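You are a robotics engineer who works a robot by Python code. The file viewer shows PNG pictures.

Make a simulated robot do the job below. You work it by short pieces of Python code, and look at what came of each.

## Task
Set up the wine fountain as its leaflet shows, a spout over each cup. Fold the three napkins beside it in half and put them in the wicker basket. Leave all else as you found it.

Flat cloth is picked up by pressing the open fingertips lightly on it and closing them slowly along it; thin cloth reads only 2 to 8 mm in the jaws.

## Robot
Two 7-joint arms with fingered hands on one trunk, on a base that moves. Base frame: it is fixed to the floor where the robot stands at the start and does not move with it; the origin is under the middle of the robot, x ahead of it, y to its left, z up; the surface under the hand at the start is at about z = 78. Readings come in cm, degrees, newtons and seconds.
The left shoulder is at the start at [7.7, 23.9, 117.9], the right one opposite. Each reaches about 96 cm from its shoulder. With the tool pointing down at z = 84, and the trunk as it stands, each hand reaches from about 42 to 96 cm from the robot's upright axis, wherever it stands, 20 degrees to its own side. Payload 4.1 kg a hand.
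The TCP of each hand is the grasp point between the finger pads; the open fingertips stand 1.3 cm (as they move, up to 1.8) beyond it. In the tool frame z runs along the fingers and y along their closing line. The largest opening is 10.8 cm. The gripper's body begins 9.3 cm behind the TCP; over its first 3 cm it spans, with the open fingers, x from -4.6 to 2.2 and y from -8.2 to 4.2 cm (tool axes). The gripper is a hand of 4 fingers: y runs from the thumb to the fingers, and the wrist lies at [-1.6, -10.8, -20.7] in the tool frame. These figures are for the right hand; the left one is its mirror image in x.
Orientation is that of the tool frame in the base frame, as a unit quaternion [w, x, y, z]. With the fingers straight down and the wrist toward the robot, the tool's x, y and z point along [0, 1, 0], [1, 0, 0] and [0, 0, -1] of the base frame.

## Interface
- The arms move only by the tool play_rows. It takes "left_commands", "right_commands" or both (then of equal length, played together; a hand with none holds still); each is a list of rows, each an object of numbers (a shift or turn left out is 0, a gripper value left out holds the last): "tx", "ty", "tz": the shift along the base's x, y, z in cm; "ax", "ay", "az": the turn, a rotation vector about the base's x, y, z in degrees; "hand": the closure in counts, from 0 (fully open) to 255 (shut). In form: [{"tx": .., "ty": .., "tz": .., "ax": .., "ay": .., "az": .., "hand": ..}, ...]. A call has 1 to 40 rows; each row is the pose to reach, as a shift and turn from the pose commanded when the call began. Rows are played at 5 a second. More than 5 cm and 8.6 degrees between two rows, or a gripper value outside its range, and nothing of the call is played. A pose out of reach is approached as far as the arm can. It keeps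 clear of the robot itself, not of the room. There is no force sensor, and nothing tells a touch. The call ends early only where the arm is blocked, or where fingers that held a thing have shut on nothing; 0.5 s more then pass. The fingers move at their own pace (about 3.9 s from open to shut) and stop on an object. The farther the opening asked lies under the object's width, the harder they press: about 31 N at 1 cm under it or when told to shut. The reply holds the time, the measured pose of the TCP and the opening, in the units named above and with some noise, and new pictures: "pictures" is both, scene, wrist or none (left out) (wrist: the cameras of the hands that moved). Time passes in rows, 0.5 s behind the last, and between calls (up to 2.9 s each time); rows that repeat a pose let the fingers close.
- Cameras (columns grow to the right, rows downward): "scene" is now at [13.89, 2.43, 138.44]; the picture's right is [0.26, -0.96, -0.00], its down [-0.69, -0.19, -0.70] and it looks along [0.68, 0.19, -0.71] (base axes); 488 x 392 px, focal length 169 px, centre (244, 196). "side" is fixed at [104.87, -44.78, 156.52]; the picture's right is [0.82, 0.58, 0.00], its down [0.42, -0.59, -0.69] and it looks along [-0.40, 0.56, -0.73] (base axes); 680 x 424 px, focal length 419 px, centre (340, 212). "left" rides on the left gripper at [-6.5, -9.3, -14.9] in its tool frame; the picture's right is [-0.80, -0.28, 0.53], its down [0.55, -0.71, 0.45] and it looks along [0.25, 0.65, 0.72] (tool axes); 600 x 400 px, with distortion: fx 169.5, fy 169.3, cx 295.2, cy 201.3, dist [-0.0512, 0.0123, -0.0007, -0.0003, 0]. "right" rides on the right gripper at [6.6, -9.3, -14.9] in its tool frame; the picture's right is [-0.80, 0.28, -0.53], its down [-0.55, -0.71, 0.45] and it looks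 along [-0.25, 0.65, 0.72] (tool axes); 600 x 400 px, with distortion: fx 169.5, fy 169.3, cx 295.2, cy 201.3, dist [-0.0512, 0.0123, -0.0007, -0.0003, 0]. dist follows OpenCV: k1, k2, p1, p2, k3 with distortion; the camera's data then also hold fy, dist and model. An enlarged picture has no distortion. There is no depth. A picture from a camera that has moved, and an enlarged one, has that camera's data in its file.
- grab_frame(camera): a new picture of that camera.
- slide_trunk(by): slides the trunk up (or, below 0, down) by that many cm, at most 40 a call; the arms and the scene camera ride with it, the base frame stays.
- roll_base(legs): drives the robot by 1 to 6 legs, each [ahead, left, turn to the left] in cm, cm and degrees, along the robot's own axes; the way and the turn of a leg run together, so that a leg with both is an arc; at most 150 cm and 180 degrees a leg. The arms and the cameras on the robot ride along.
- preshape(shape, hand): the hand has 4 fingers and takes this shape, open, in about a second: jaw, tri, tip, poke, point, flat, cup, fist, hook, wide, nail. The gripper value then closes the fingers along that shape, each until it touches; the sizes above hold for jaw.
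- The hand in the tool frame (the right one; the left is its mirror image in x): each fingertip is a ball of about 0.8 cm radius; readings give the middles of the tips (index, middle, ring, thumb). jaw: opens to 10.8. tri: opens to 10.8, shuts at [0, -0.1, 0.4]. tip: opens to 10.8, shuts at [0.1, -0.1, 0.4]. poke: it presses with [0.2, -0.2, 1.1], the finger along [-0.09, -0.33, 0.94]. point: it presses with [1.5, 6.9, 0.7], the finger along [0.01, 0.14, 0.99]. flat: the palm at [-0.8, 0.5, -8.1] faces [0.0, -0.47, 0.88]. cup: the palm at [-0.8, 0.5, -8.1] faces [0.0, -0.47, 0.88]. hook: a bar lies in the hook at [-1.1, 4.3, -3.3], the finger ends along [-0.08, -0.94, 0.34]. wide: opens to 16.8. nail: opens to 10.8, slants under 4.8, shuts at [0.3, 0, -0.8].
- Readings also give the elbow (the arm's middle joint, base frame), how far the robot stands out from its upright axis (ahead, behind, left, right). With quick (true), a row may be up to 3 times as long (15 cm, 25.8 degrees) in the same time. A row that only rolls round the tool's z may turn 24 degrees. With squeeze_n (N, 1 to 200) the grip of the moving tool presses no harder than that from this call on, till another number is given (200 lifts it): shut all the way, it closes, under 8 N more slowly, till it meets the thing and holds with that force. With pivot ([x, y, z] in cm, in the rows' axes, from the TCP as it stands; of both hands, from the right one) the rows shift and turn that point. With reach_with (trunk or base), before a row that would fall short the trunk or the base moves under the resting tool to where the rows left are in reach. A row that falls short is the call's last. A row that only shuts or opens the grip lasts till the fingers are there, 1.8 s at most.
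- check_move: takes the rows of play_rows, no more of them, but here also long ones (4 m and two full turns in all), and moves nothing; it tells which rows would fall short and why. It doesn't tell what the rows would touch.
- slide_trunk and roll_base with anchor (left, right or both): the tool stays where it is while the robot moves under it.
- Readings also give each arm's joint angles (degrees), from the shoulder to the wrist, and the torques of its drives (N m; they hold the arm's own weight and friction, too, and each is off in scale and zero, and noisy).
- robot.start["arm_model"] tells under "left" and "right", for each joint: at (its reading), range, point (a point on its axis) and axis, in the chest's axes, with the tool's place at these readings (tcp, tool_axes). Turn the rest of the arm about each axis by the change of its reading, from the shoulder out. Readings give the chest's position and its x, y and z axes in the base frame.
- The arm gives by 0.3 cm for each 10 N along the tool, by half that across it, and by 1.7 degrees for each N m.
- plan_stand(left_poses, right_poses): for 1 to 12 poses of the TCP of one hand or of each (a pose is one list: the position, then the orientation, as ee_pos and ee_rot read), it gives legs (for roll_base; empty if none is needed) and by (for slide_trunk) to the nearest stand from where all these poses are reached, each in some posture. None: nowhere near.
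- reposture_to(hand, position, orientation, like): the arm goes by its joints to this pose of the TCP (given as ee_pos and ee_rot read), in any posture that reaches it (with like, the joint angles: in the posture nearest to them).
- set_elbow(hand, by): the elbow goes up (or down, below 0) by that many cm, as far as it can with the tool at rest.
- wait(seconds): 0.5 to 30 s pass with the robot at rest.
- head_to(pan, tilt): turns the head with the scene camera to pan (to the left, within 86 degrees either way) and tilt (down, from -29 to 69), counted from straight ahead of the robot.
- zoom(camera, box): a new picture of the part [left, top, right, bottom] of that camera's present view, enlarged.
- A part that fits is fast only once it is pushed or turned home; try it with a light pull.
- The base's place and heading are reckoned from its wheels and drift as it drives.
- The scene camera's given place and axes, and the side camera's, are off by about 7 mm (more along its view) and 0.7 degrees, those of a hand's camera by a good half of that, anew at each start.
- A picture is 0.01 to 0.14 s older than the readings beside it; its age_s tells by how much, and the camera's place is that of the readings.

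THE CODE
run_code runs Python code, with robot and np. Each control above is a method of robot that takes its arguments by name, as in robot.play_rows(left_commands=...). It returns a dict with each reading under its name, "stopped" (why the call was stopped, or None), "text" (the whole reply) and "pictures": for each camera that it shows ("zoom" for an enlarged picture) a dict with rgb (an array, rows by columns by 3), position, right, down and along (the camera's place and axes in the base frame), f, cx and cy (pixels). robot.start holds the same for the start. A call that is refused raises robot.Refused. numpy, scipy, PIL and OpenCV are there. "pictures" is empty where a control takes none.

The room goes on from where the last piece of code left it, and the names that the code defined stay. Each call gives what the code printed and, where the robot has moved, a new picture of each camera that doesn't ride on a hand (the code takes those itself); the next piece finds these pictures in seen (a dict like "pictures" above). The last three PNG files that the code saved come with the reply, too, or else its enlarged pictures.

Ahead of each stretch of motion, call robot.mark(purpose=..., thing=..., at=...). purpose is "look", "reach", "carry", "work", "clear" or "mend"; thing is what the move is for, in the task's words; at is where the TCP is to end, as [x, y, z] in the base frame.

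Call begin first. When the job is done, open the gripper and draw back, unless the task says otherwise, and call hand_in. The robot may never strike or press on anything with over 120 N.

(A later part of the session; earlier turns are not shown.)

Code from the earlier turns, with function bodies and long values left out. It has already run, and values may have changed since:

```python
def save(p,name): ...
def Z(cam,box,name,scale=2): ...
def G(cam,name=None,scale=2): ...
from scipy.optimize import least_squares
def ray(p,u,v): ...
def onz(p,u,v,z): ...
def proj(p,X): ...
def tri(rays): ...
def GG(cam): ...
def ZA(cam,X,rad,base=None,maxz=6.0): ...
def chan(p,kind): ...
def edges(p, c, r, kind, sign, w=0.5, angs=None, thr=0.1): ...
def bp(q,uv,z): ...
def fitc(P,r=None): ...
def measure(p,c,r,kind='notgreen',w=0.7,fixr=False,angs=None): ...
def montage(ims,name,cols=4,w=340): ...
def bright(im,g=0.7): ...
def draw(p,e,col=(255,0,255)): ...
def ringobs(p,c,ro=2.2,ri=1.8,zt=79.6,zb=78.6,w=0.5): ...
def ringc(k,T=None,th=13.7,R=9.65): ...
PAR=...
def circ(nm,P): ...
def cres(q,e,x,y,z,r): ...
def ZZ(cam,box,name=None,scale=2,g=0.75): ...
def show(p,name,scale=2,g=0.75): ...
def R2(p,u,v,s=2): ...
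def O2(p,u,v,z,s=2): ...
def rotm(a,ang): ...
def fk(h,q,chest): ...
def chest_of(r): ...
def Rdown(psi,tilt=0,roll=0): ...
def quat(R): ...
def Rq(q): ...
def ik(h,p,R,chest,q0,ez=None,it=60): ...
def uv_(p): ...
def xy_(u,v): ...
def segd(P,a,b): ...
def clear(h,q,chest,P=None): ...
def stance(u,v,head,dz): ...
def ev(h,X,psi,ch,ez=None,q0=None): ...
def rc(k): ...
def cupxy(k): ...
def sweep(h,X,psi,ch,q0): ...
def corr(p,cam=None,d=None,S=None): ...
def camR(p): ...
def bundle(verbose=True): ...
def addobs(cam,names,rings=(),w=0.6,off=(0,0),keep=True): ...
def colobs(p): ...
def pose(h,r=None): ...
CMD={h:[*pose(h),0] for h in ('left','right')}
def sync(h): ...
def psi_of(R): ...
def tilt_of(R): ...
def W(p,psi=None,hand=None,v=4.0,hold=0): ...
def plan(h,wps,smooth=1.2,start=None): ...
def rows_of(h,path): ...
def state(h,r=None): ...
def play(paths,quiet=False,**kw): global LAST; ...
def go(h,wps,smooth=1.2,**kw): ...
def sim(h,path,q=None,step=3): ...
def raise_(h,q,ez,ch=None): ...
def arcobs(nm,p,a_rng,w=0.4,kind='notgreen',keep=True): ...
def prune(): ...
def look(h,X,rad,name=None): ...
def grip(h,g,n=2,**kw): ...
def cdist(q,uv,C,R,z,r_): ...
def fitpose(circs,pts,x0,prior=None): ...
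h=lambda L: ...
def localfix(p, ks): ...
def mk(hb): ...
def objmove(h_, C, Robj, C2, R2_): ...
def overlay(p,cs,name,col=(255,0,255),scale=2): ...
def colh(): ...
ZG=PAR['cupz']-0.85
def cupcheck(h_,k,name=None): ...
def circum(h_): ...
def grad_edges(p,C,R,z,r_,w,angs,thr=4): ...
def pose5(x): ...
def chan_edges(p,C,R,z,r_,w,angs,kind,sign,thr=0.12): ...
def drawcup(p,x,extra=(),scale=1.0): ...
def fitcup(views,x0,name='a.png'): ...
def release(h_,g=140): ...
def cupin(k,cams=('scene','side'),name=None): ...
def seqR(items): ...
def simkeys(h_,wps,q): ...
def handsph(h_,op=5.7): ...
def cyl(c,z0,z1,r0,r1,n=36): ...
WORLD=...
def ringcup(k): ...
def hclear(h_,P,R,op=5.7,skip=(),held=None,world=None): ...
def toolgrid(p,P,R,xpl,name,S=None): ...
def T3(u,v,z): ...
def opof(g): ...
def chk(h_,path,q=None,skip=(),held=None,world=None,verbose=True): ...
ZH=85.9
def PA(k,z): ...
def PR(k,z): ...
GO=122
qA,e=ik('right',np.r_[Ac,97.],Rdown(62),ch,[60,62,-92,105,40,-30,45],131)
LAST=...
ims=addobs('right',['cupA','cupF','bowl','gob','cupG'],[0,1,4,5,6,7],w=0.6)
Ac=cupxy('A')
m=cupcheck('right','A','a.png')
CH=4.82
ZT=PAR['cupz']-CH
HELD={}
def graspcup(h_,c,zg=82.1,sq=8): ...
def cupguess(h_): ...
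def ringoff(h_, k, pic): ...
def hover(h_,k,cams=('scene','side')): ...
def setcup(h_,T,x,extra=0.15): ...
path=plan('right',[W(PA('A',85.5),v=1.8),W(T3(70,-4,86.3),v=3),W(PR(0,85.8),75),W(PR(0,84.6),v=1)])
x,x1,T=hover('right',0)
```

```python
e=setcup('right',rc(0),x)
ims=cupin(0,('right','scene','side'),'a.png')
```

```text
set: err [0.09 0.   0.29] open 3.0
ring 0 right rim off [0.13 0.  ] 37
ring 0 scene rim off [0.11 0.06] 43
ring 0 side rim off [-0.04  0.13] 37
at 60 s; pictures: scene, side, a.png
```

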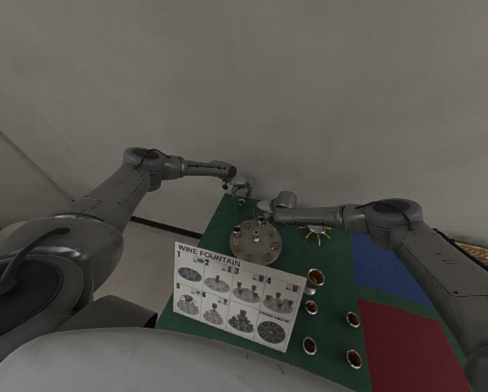

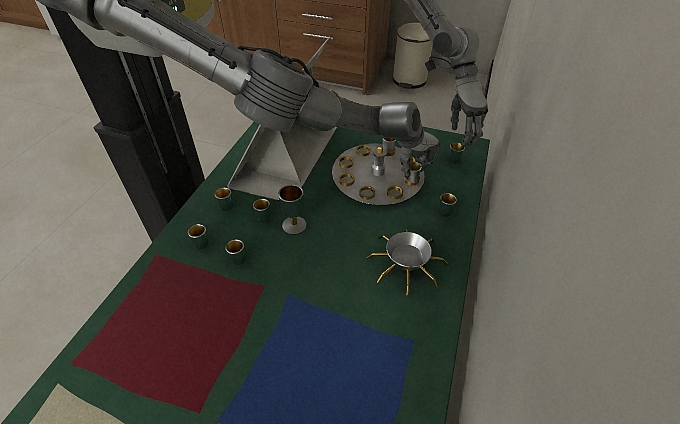

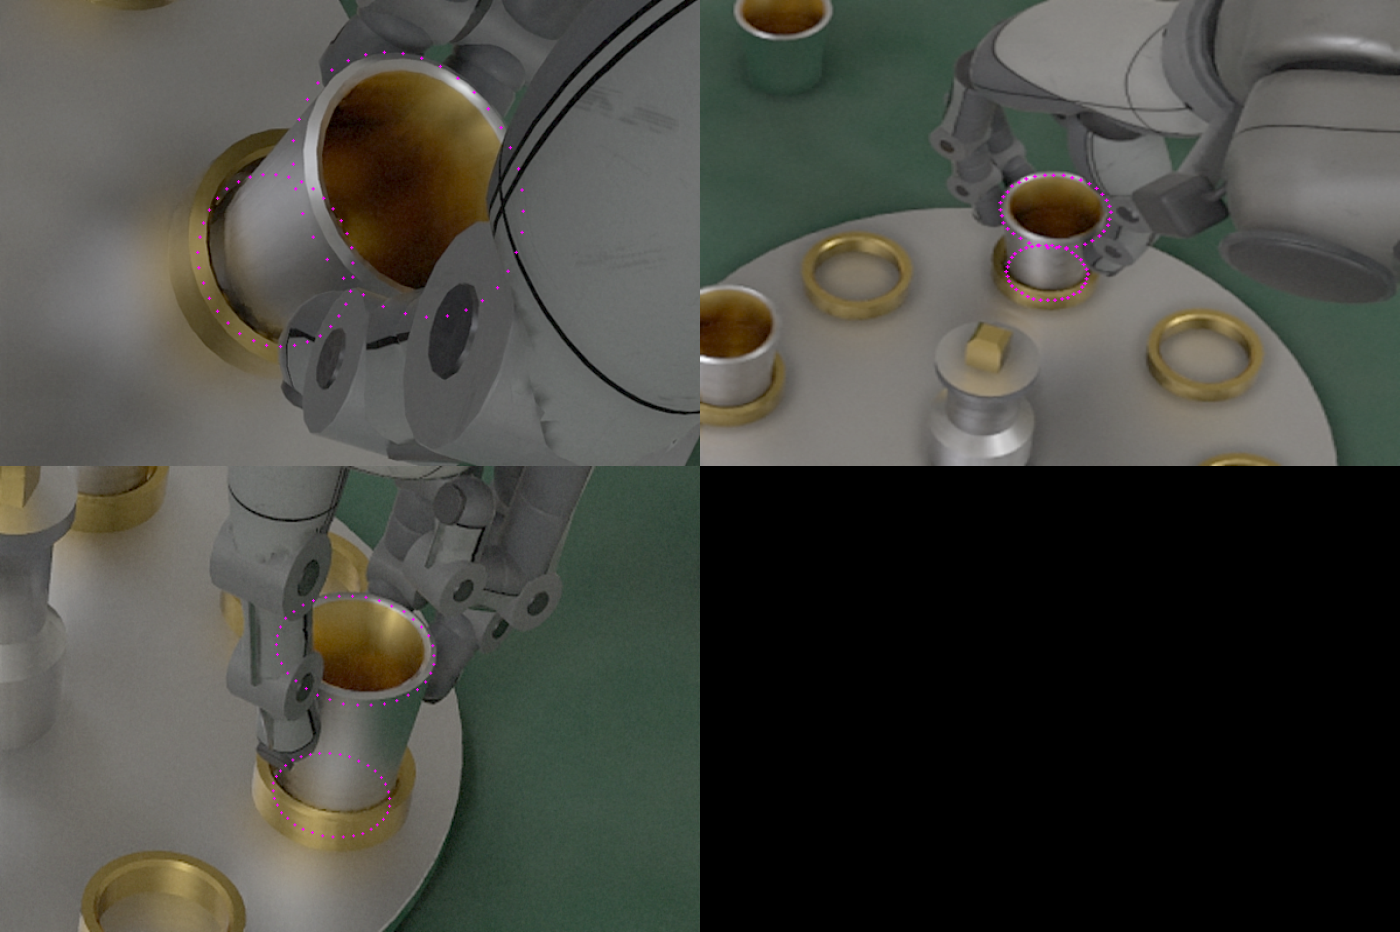

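```python
def leave(h_,k,g):
    robot.mark(purpose='clear',thing='cup',at=[*map(float,rc(k)),86.3]); WORLD['r%d'%k]=ringcup(k)
    P,R,_=CMD[h_]; r=play({h_:[(P,R,g)]},quiet=True)
    if r[h_+'_opening']<4.4: r=play({h_:[(P,R,g)]},quiet=True)
    print('opened',r[h_+'_opening'])
def reach(h_,c,wps,skip=(),zg=82.1):
    robot.mark(purpose='reach',thing='cup',at=[*map(float,cupxy(c)),zg])
    path=plan(h_,wps); chk(h_,path,skip=[c,*skip]); return play({h_:path})
leave('right',0,138)
r=reach('right','C',[W(CMD['right'][0]+[0,0,3.5],v=1.8),W(T3(74,2,88),v=3.5,hand=GO),W(T3(66,-15,89)),W(T3(57,-23.5,88.5),85),W(PA('C',ZH+.8),85),W(PA('C',ZH),v=1.5)],['r0'])
m=cupcheck('right','C','a.png'); cupin(0,('scene','side'),'b.png');
```

```text
opened 4.88
19 rows; hand (4.0, 'gob', 15, [53.0, -24.0], 88) arm 14.5 ik 0.0 q [ 30.  86. -94. 128.  17.  -9.  23.] elbow z 130.0
right t 67.0 pos [ 51.43 -10.31  85.93] err [-0.01  0.04  0.03] psi 84.8 tilt [-0.11  0.01] open 5.58 
   q [29.6, 85.7, -93.3, 128.4, 16.7, -9.8, 22.5] elbow uvz [ 29. -55.] 130.0 clr [35. 45. 26. 26. 19. 25.] 
   tau [7.98, 15.11, 5.0, 4.97, -0.71, 0.66, 0.13] tips [[0.86, 3.59, 0.49], [-0.95, 3.61, 0.46], [-2.73, -0.83, -6.05], [-0.34, -3.64, 0.29]] stopped None
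cup C off [ 0.01 -0.04] 40 0.015
ring 0 scene rim off [0.24 0.06] 34
ring 0 side rim off [-0.03  0.13] 58
at 67 s; pictures: scene, side, a.png, b.png
```

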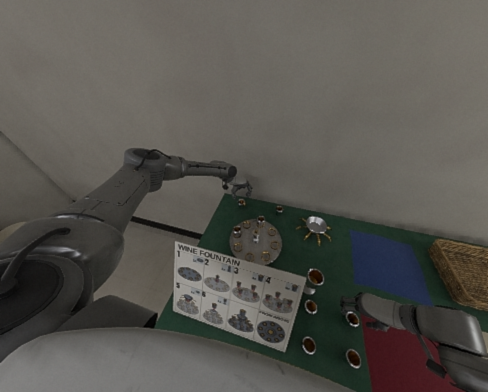

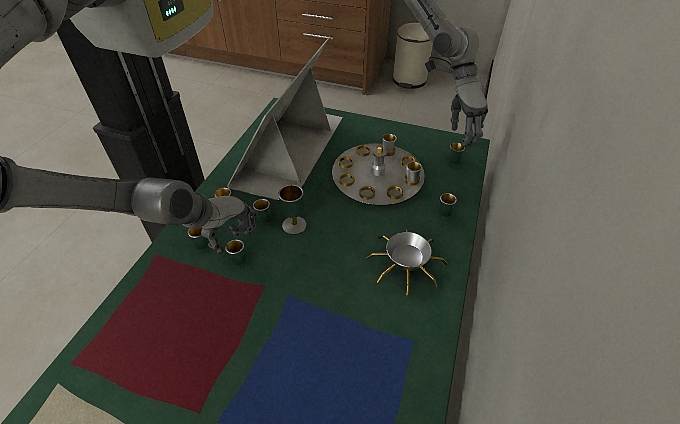

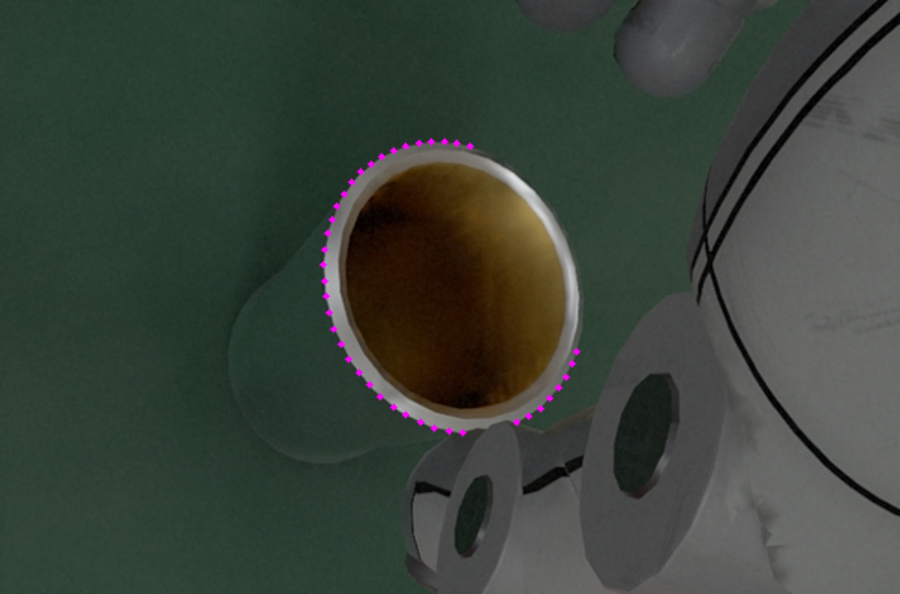

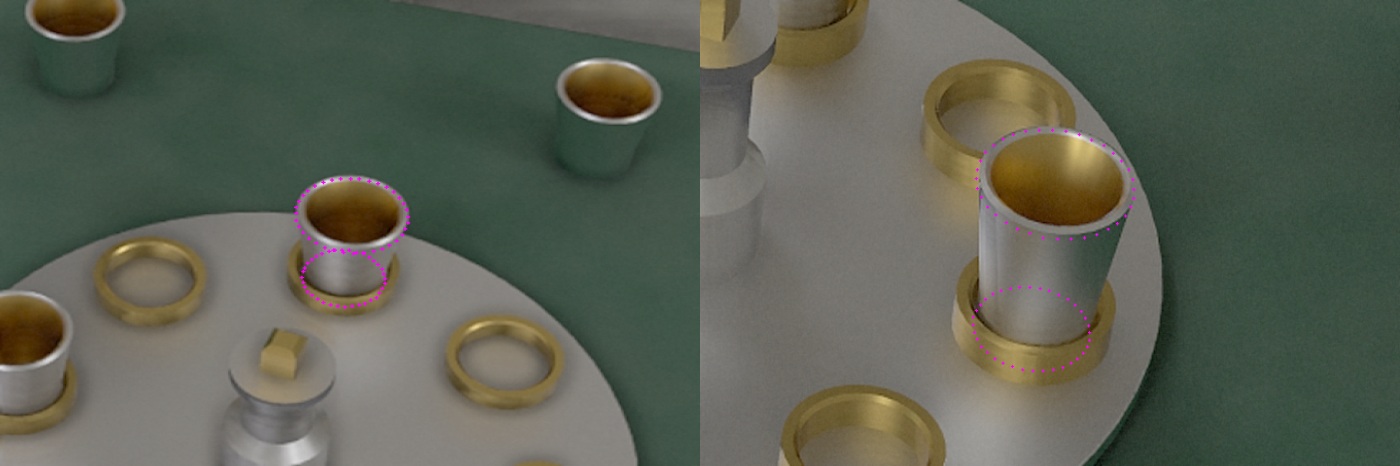

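```python
CH=4.98; ZT=PAR['cupz']-CH
def carry(h_,c,k,wps,cams=('scene','side')):
    robot.mark(purpose='carry',thing='cup',at=[*map(float,rc(k)),83.1]); WORLD.pop(c,None)
    path=plan(h_,wps); chk(h_,path,held='cup'); r=play({h_:path}); return hover(h_,k,cams)
graspcup('right',m[0])
x,x1,T=carry('right','C',4,[W(PA('C',85.5),v=1.8),W(T3(59,-23,86.5),92),W(T3(66,-14,86.5),102),W(T3(63,1,86.3),117),W(PR(4,85.4),122,v=3),W(PR(4,84.7),v=1)],('scene','side','left'))
```

```text
grip: open 3.1 circum [-0.27 -0.1 ] 2.47 err [-0.01 -0.    0.  ]
19 rows; hand (3.8, 'gob', 4, [56.0, -23.0], 86) arm 9.7 ik 0.0 q [  87.   17. -130.   95.   48.    3.   27.] elbow z 131.0
right t 75.0 pos [52.81 31.81 84.71] err [-0.01 -0.03  0.01] psi 121.8 tilt [-0.17  0.19] open 3.14 
   q [86.7, 18.5, -129.0, 96.3, 43.6, 2.4, 30.4] elbow uvz [ 60. -17.] 131.2 clr [24. 17. 12. 10. 11.  6.] 
   tau [21.26, 6.74, 7.35, -0.13, -0.42, 0.86, -0.01] tips [[0.89, 1.95, 0.52], [-0.98, 2.23, 0.49], [-2.74, -0.39, -7.09], [-0.25, -2.57, 0.2]] stopped None
Traceback (most recent call last):
  File "code53", line 5, in carry
    path=plan(h_,wps); chk(h_,path,held='cup'); r=play({h_:path}); return hover(h_,k,cams)
                                                                          ~~~~~^^^^^^^^^^^
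  File "code50", line 22, in hover
    x=fitcup(views,x0); x1=fitcup(views[:1],x0,None); T=ringoff(h_,k,views[0])
  File "code40", line 7, in fitcup
    q=corr(p); a0=np.degrees(np.arctan2(*(q['position'][:2]-C[:2])[::-1]))
  File "code17", line 7, in corr
    cam=cam or p['cam']; d=CAL[cam] if d is None else d; S=STN if S is None else S
               ~^^^^^^^
TypeError: 'NoneType' object is not subscriptable
at 75 s; pictures: scene, side, 370_zoom.png, 372_zoom.png, 374_zoom.png
```

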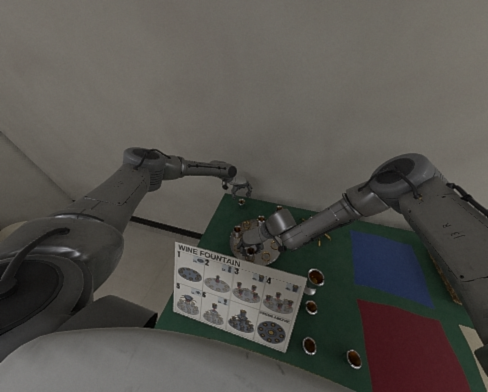

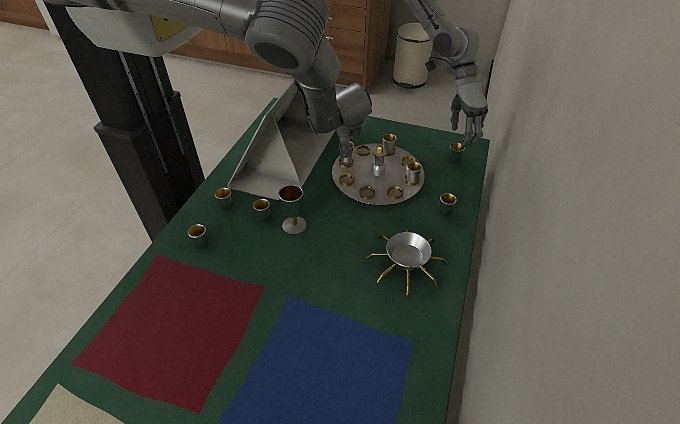

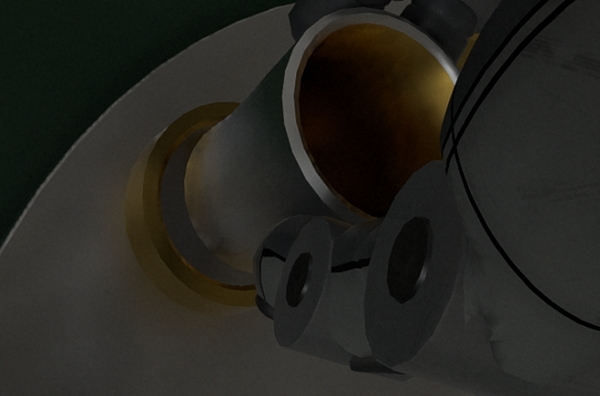

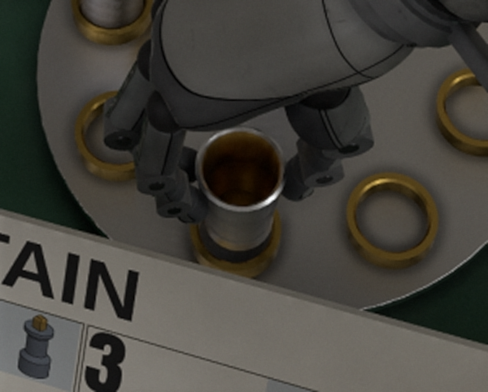

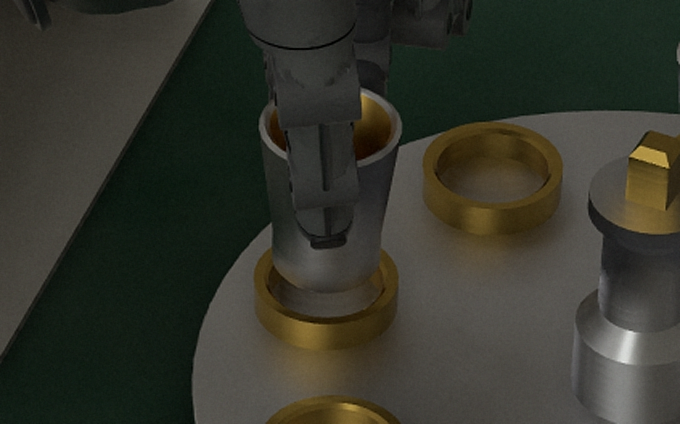

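```python
def hover(h_,k,cams=('scene','side')):
    x0=cupguess(h_); views=[ZA(c,x0[:3]+[0,0,2.0],3.9,maxz=10) for c in (h_,)+tuple(cams)]; views=[v for v in views if v is not None]
    x=fitcup(views,x0); T=ringoff(h_,k,views[0])
    print('off ring',x[:2]-rc(k)); return x,T
x,T=hover('right',4)
```

```text
cup [52.9  31.79 80.9   0.83  0.4 ] vs guess [-0.29 -0.1   0.14  0.83  0.4 ] inl 165 / 233
ring seen off [ 0.03 -0.05] 35 35 58
off ring [ 0.08 -0.06]
at 75 s; pictures: a.png
```

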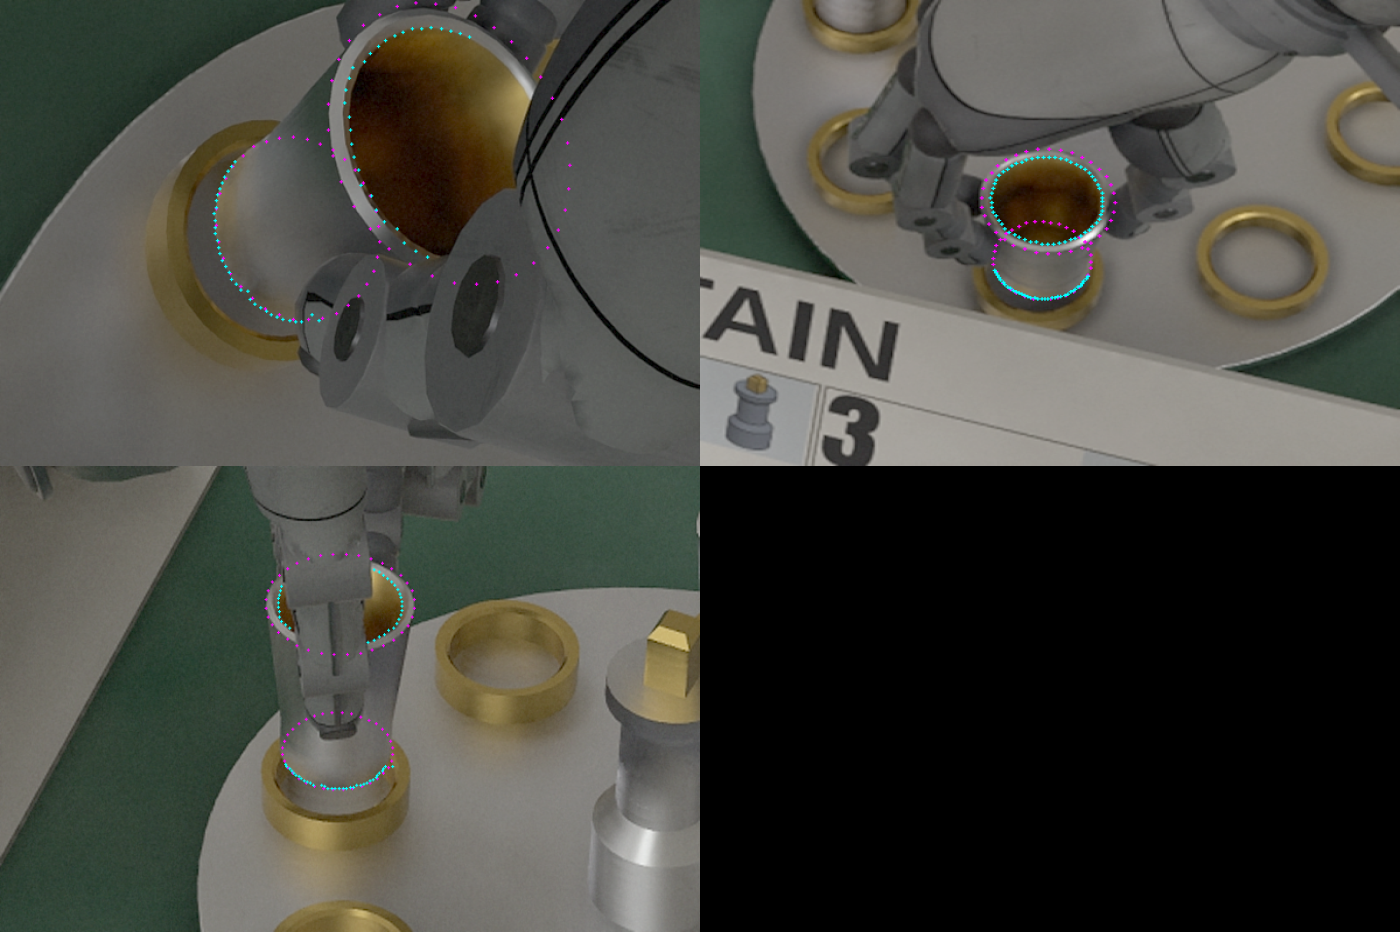

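```python
def place(h_,k,x):
    x=x.copy(); x[2]=cupguess(h_)[2]; e=setcup(h_,rc(k),x,0.12); assert e[2]<0.35 and np.linalg.norm(e[:2])<0.25
place('right',4,x); leave('right',4,138)
r=reach('right','D',[W(CMD['right'][0]+[0,0,3.2],v=1.8),W(T3(63,2,87),v=3.5,hand=GO),W(T3(66,-14,88),105),W(T3(58,-23.5,88),92),W(PA('D',ZH+.8),80),W(PA('D',ZH),v=1.5)],['r4'])
m=cupcheck('right','D','a.png'); cupin(4,('scene','side'),'b.png');
```

```text
set: err [0.02 0.   0.06] open 3.1
opened 5.02
21 rows; hand (3.5, 'gob', 12, [61.0, -20.0], 88) arm 9.7 ik 0.0 q [ -6.  86. -69. 134.  -8. -15.  34.] elbow z 128.0
right t 83.2 pos [ 40.96 -12.12  85.91] err [ 0.02 -0.03  0.01] psi 80.1 tilt [-0.21  0.25] open 5.54 
   q [-5.5, 86.1, -70.6, 134.2, -8.4, -15.0, 35.3] elbow uvz [ 19. -56.] 128.2 clr [36. 48. 28. 27. 19. 27.] 
   tau [2.08, 15.05, 3.26, 6.05, -0.71, 0.68, -0.01] tips [[0.95, 3.52, 0.35], [-0.96, 3.45, 0.45], [-2.68, -0.68, -5.99], [-0.24, -3.62, 0.25]] stopped None
cup D off [-0.01  0.  ] 44 0.014
ring 4 scene rim off [-0.01  0.13] 38
ring 4 side rim off [ 0.03 -0.01] 50
at 83 s; pictures: scene, side, a.png, b.png
```

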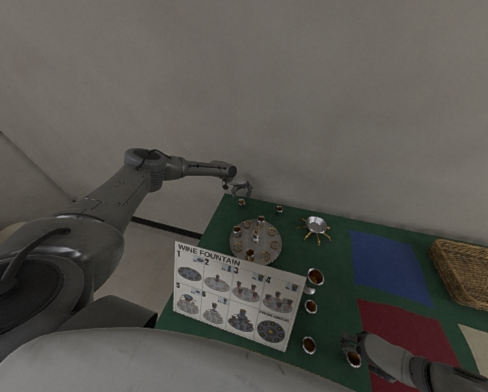

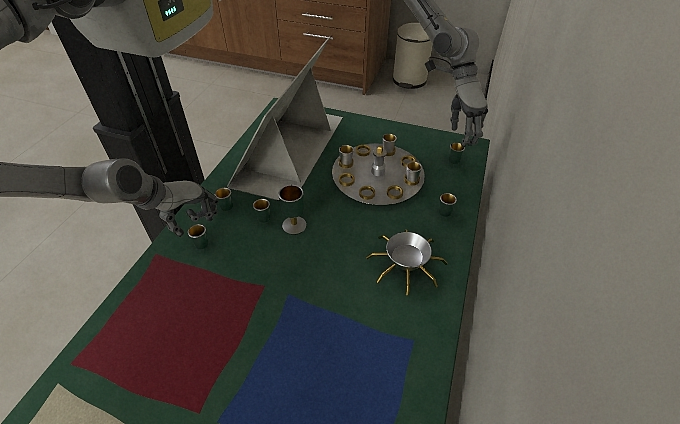

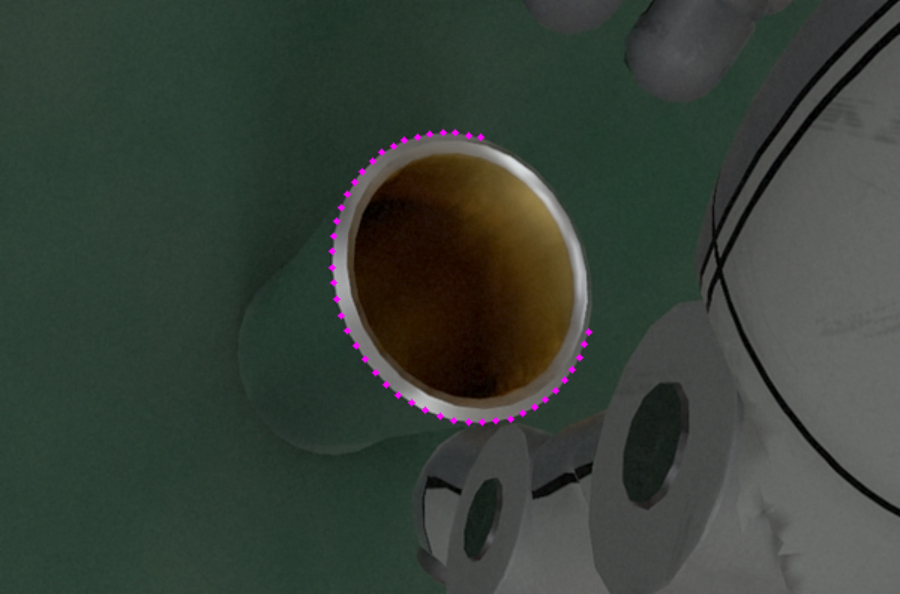

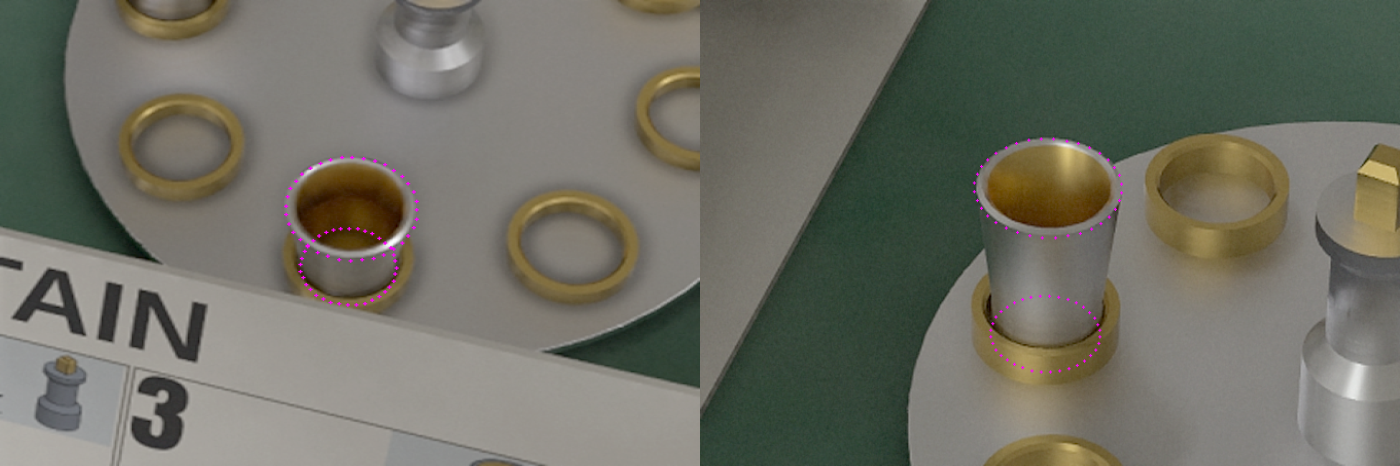

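```python
graspcup('right',m[0])
x,T=carry('right','D',6,[W(PA('D',85.5),v=1.8),W(T3(58,-23.5,86.5),80),W(T3(67,-14,86.5),80),W(PR(6,85.6),78),W(PR(6,84.7),v=1)])
```

```text
grip: open 3.14 circum [-0.3 -0. ] 2.46 err [-0.04  0.01  0.01]
18 rows; hand (2.8, 'col', 17, [69.0, 5.0], 85) arm 10.2 ik 0.0 q [ 57.  38. -93. 100.  35. -32.  38.] elbow z 118.0
right t 91.0 pos [64.51 24.75 84.69] err [-0.01  0.01 -0.01] psi 77.8 tilt [-0.09  0.24] open 3.04 
   q [57.4, 38.3, -93.7, 101.3, 33.8, -32.1, 39.4] elbow uvz [ 52. -34.] 118.8 clr [25. 18. 12. 10. 13.  8.] 
   tau [19.17, 6.3, 8.46, 3.38, -1.03, 0.7, -0.06] tips [[0.98, 2.1, 0.4], [-1.05, 2.31, 0.39], [-2.8, -0.48, -7.09], [-0.21, -2.46, 0.4]] stopped None
cup [64.58 24.64 80.8   0.82 -0.05] vs guess [-0.17 -0.03  0.07  0.82 -0.05] inl 154 / 260
ring seen off [ 0.03 -0.01] 30 35 58
off ring [ 0.06 -0.1 ]
at 91 s; pictures: scene, side, a.png
```

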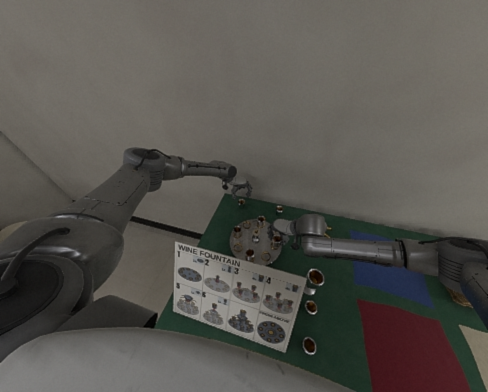

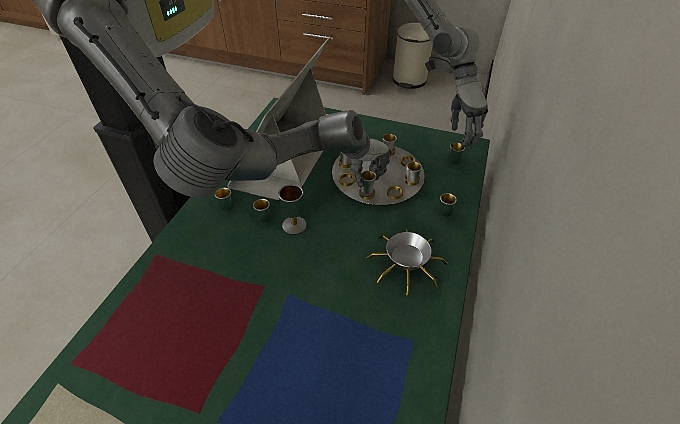

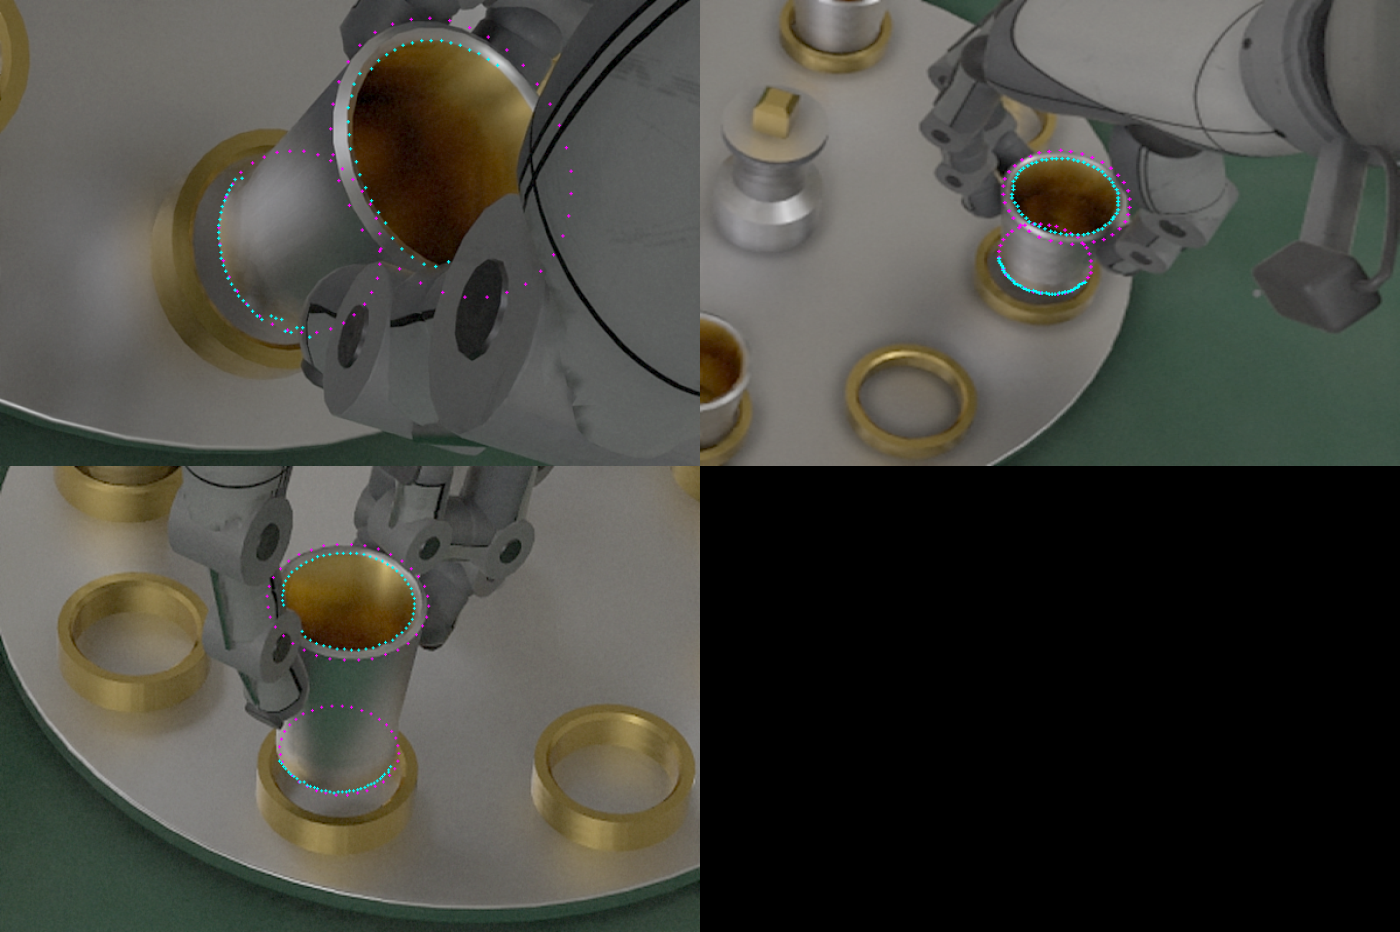

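```python
place('right',6,x); leave('right',6,138)
for k in (0,2,4,6): WORLD['r%d'%k]=cyl(rc(k),79.1,84.2,1.6,2.07)
for k in (5,7):
    for ps in range(40,141,10):
        print(k,ps,hclear('right',PR(k,83.5),Rdown(ps),4.6,world={a:b for a,b in WORLD.items() if a[0] in 'rc'}),min(hclear('right',PR(k,z),Rdown(ps),4.6,world={'leaf':WORLD['leaf']}) for z in (83.5,86)))
for ps in (100,110,120,130): print('B',ps,[min(hclear('right',PA('B',z),Rdown(ps),5.2,world={n:WORLD[n]}) for z in (82.5,84,86)) for n in ('leaf','gob','E')])
```

```text
set: err [0.01 0.03 0.08] open 3.1
opened 5.02
5 40 (1.7, 'r6') (1.1, 'leaf')
5 50 (1.9, 'col') (0.9, 'leaf')
5 60 (2.0, 'col') (0.7, 'leaf')
5 70 (1.8, 'col') (1.0, 'leaf')
5 80 (1.5, 'r4') (1.3, 'leaf')
5 90 (0.9, 'r4') (2.5, 'leaf')
5 100 (0.4, 'r4') (3.9, 'leaf')
5 110 (0.2, 'r4') (5.5, 'leaf')
5 120 (0.2, 'r4') (7.3, 'leaf')
5 130 (0.3, 'r4') (9.5, 'leaf')
5 140 (0.2, 'r4') (11.7, 'leaf')
7 40 (0.6, 'r6') (13.5, 'leaf')
7 50 (0.6, 'r0') (13.0, 'leaf')
7 60 (0.3, 'r0') (12.8, 'leaf')
7 70 (0.2, 'r0') (13.0, 'leaf')
7 80 (0.4, 'r0') (13.7, 'leaf')
7 90 (0.2, 'r0') (14.8, 'leaf')
7 100 (0.2, 'r0') (16.2, 'leaf')
7 110 (0.5, 'r0') (18.0, 'leaf')
7 120 (1.0, 'r0') (20.1, 'leaf')
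7 130 (1.7, 'r0') (22.5, 'leaf')
7 140 (1.8, 'col') (23.3, 'leaf')
B 100 [(3.4, 'leaf'), (1.1, 'gob'), (8.0, 'E')]
B 110 [(3.3, 'leaf'), (1.6, 'gob'), (7.4, 'E')]
B 120 [(3.2, 'leaf'), (1.8, 'gob'), (6.8, 'E')]
B 130 [(3.0, 'leaf'), (1.9, 'gob'), (6.0, 'E')]
at 94 s; pictures: scene, side
```

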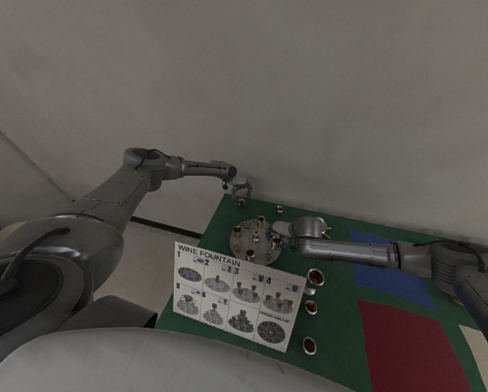

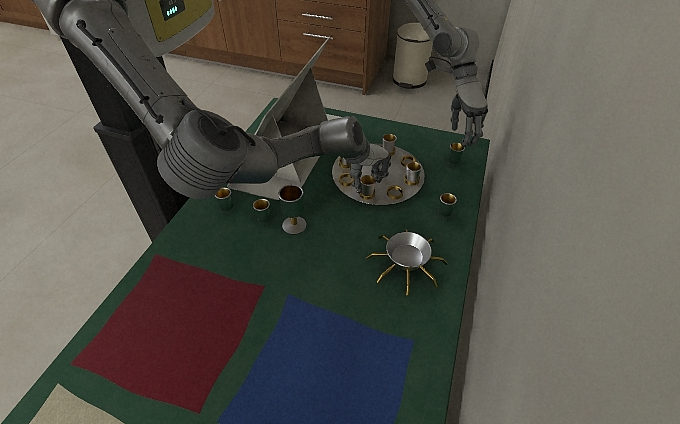

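```python
RB=dict(to=[W(CMD['right'][0]+[0,0,3.4],v=1.8),W(T3(67,-14,88),85,hand=133),W(T3(59,-23.5,88),97),W(T3(46,-22,87),110),W(T3(45.8,-15,86.3),116,v=3),W(PA('B',ZH+.2),116,v=2)],
    carry=[W(PA('B',85.3),v=1.8),W(T3(45.8,-15,86),v=2.5),W(T3(47,-22,86.5),116,v=3),W(T3(59,-23.5,86.5),116),W(T3(72,-12,87),120),W(T3(76.5,3,86.5),126),W(PR(7,85.9),126,v=2.5),W(PR(7,85.0),v=1)])
RE=dict(to=[W(PR(7,86.5),v=1.8),W(T3(74,-6,88),110,v=3.5,hand=GO),W(T3(60,-23,88),72),W(T3(45,-21,87),45),W(PA('E',ZH+.2),32,v=3)],
    carry=[W(PA('E',85.5),v=1.8),W(T3(44,-20,86.5),45,v=3),W(T3(59,-23.5,86.5),70),W(T3(67,-14,86.5),85),W(T3(62.5,0,86.3),90),W(PR(5,85.7),87,v=2.5),W(PR(5,85.0),v=1)])
q=None; st=None; Wd=dict(WORLD); prev='r6'
for c,k,ro in (('B',7,RB),('E',5,RE)):
    pa_=plan('right',ro['to']+[W(PA(c,82.45))],start=st); q=chk('right',pa_,q,[c,prev],world=Wd); st=(*pa_[-1][:2],255); Wd.pop(c)
    pa_=plan('right',ro['carry']+[W(PR(k,83.45))],start=st); q=chk('right',pa_,q,held='cup',world=Wd); st=(*pa_[-1][:2],146)
    print('   release',hclear('right',st[0],st[1],opof(st[2]),world=Wd)); prev='r%d'%k; Wd[prev]=ringcup(k)
```

```text
20 rows; hand (1.7, 'gob', 18, [46.0, -11.0], 84) arm 10.3 ik 0.0 q [  57.   62. -117.  126.   34.  -15.    0.] elbow z 125.0
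22 rows; hand (1.7, 'gob', 1, [46.0, -11.0], 85) arm 12.1 ik 3.7 q [  83.   12. -147.   52.   27.   45.   51.] elbow z 127.0
   release (1.4, 'r0')
22 rows; hand (1.7, 'r0', 0, [76.0, 8.0], 84) arm 15.1 ik 0.0 q [ -7.  52. -81. 133. -37. -69.  77.] elbow z 108.0
23 rows; hand (1.5, 'r4', 22, [62.0, 8.0], 83) arm 5.4 ik 0.0 q [  61.   36. -103.  105.   25.  -29.   46.] elbow z 119.0
   release (1.1, 'r4')
at 94 s; pictures: none, as the robot has not moved
```

```python
r=reach('right','B',RB['to'],['r6'],82.45)
m=cupcheck('right','B','a.png'); cupin(6,('scene','side'),'b.png')
def check(h_,path):
    t=robot.check_move(**{h_+'_commands':rows_of(h_,path)})['text']; print(t[:400]); return t
check('right',plan('right',RB['carry']+[W(PR(7,83.45))]))
p=look('scene',PA('B',88),12,'c.png')
```

```text
19 rows; hand (1.8, 'col', 0, [69.0, 5.0], 84) arm 10.3 ik 0.0 q [  61.   65. -118.  131.   36.  -17.    1.] elbow z 128.0
right t 98.3 pos [47.31  2.83 86.1 ] err [-0.04 -0.06 -0.  ] psi 115.9 tilt [0.06 0.25] open 5.08 
   q [61.8, 64.7, -120.0, 131.1, 32.5, -15.5, 3.9] elbow uvz [ 45. -47.] 128.8 clr [34. 33. 12. 12.  6. 14.] 
   tau [12.5, 8.69, 5.25, 4.76, -0.84, 0.88, -0.06] tips [[0.98, 3.31, 0.42], [-1.07, 3.46, 0.33], [-2.67, -0.77, -5.97], [-0.38, -3.35, 0.27]] stopped None
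cup B off [ 0.04 -0.06] 45 0.013
ring 6 scene rim off [ 0.09 -0.04] 32
ring 6 side rim off [ 0.01 -0.07] 52
every row is in reach
right fingertips at the last pose, as now bent (base frame): [[67.7, 31.2, 83.1], [69.3, 32.5, 83.0], [73.1, 30.1, 89.4], [72.7, 26.6, 83.2]]
at 98 s; pictures: scene, side, a.png, b.png, c.png
```

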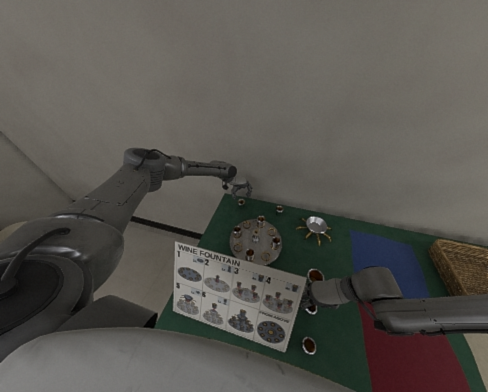

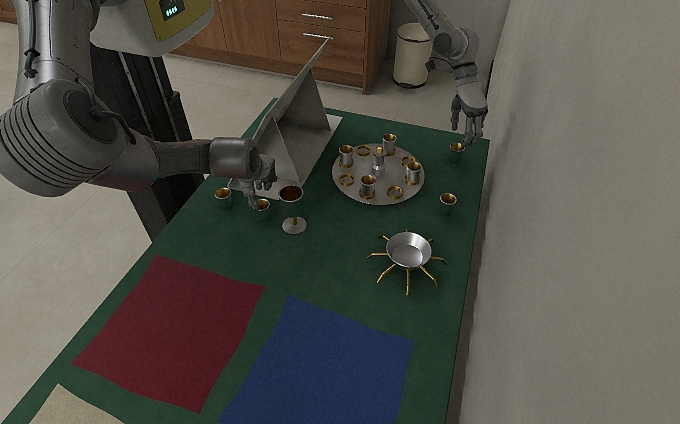

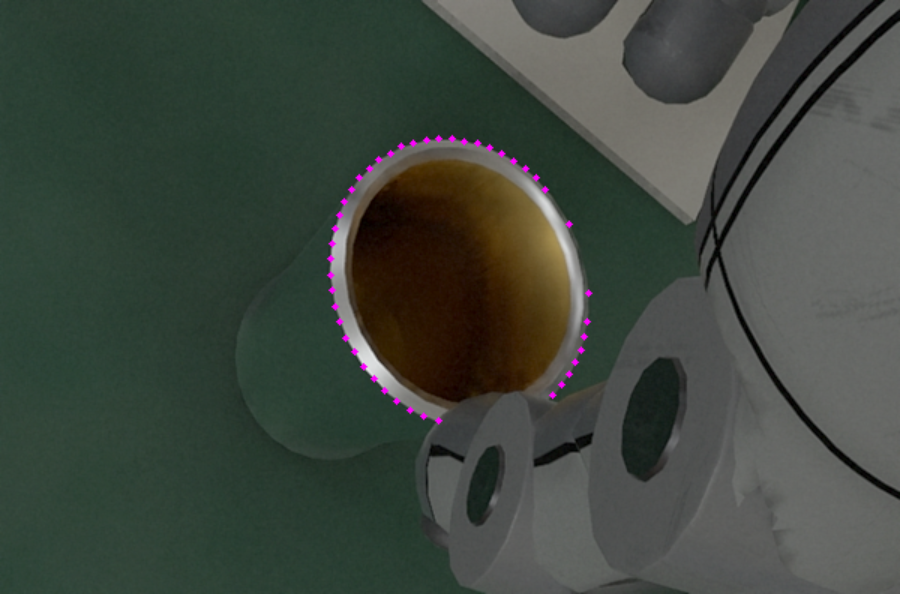

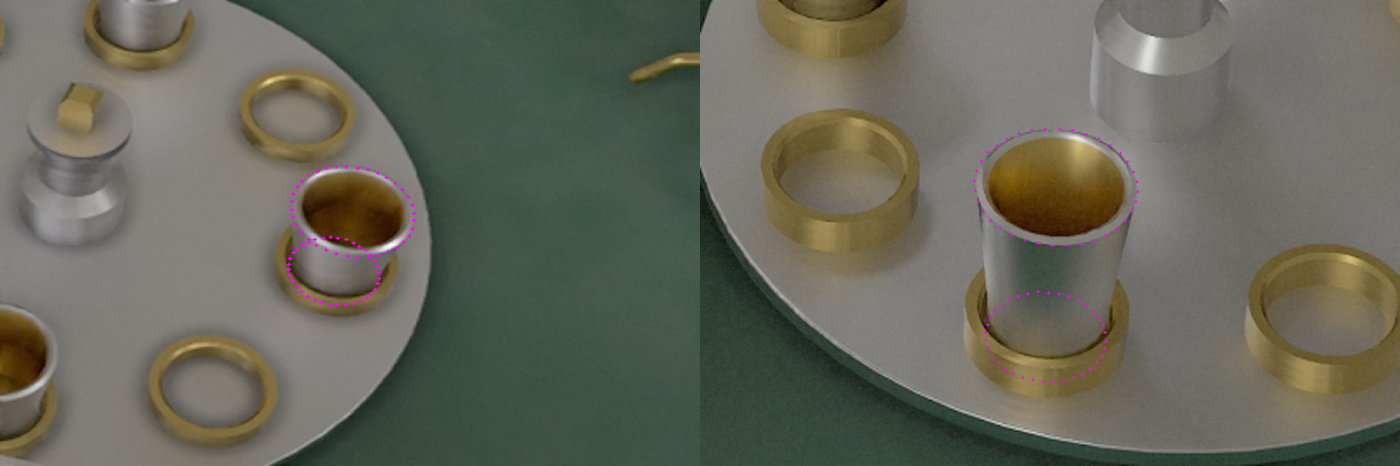

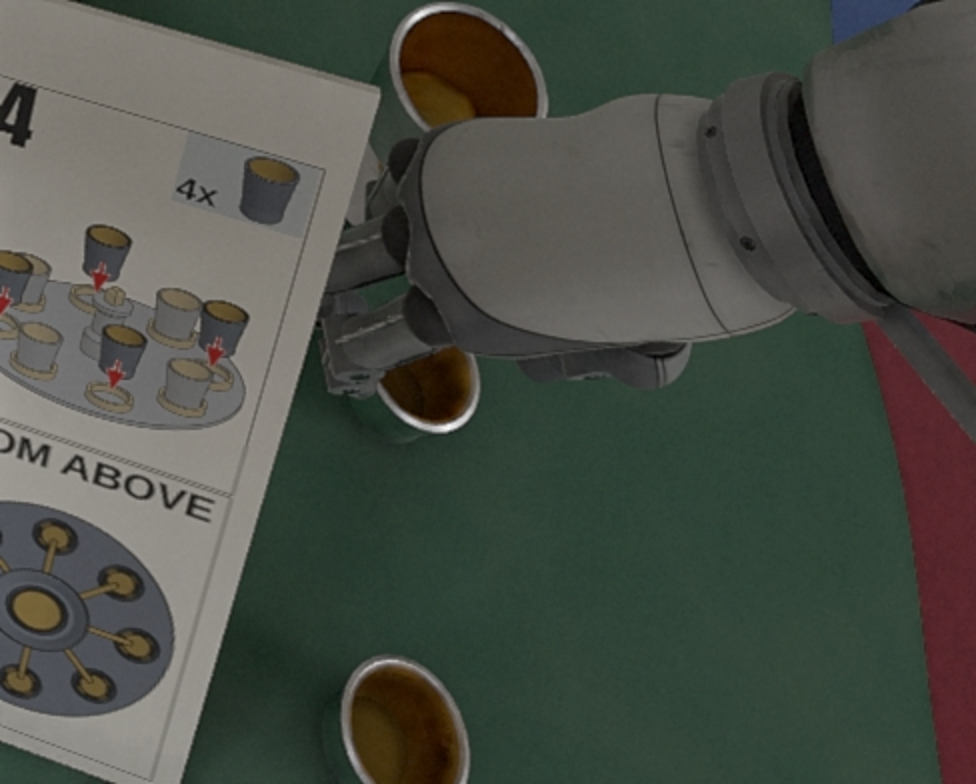

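```python
graspcup('right',m[0],82.4)
x,T=carry('right','B',7,RB['carry'])
```

```text
grip: open 3.1 circum [-0.39  0.  ] 2.52 err [ 0.05 -0.09  0.04]
22 rows; hand (1.7, 'gob', 0, [46.0, -11.0], 83) arm 12.2 ik 2.9 q [  86.   13. -147.   55.   28.   44.   50.] elbow z 129.0
right t 106.1 pos [70.45 29.16 84.96] err [-0.04  0.04 -0.04] psi 125.7 tilt [0. 0.] open 3.14 
   q [78.4, 18.9, -127.4, 51.1, -1.8, 44.3, 65.4] elbow uvz [ 59. -19.] 125.9 clr [21. 21. 22. 28. 27. 23.] 
   tau [25.37, 6.84, 5.86, -3.56, 0.8, 0.31, -0.03] tips [[0.95, 2.1, 0.53], [-1.0, 2.45, 0.4], [-2.68, -0.4, -7.06], [-0.28, -2.52, 0.37]] stopped None
cup [70.7  29.29 80.61  0.52 -0.74] vs guess [-0.11 -0.12 -0.06  0.52 -0.74] inl 137 / 208
ring seen off [ 0.08 -0.  ] 32 36 63
off ring [0.21 0.17]
at 106 s; pictures: scene, side, a.png
```

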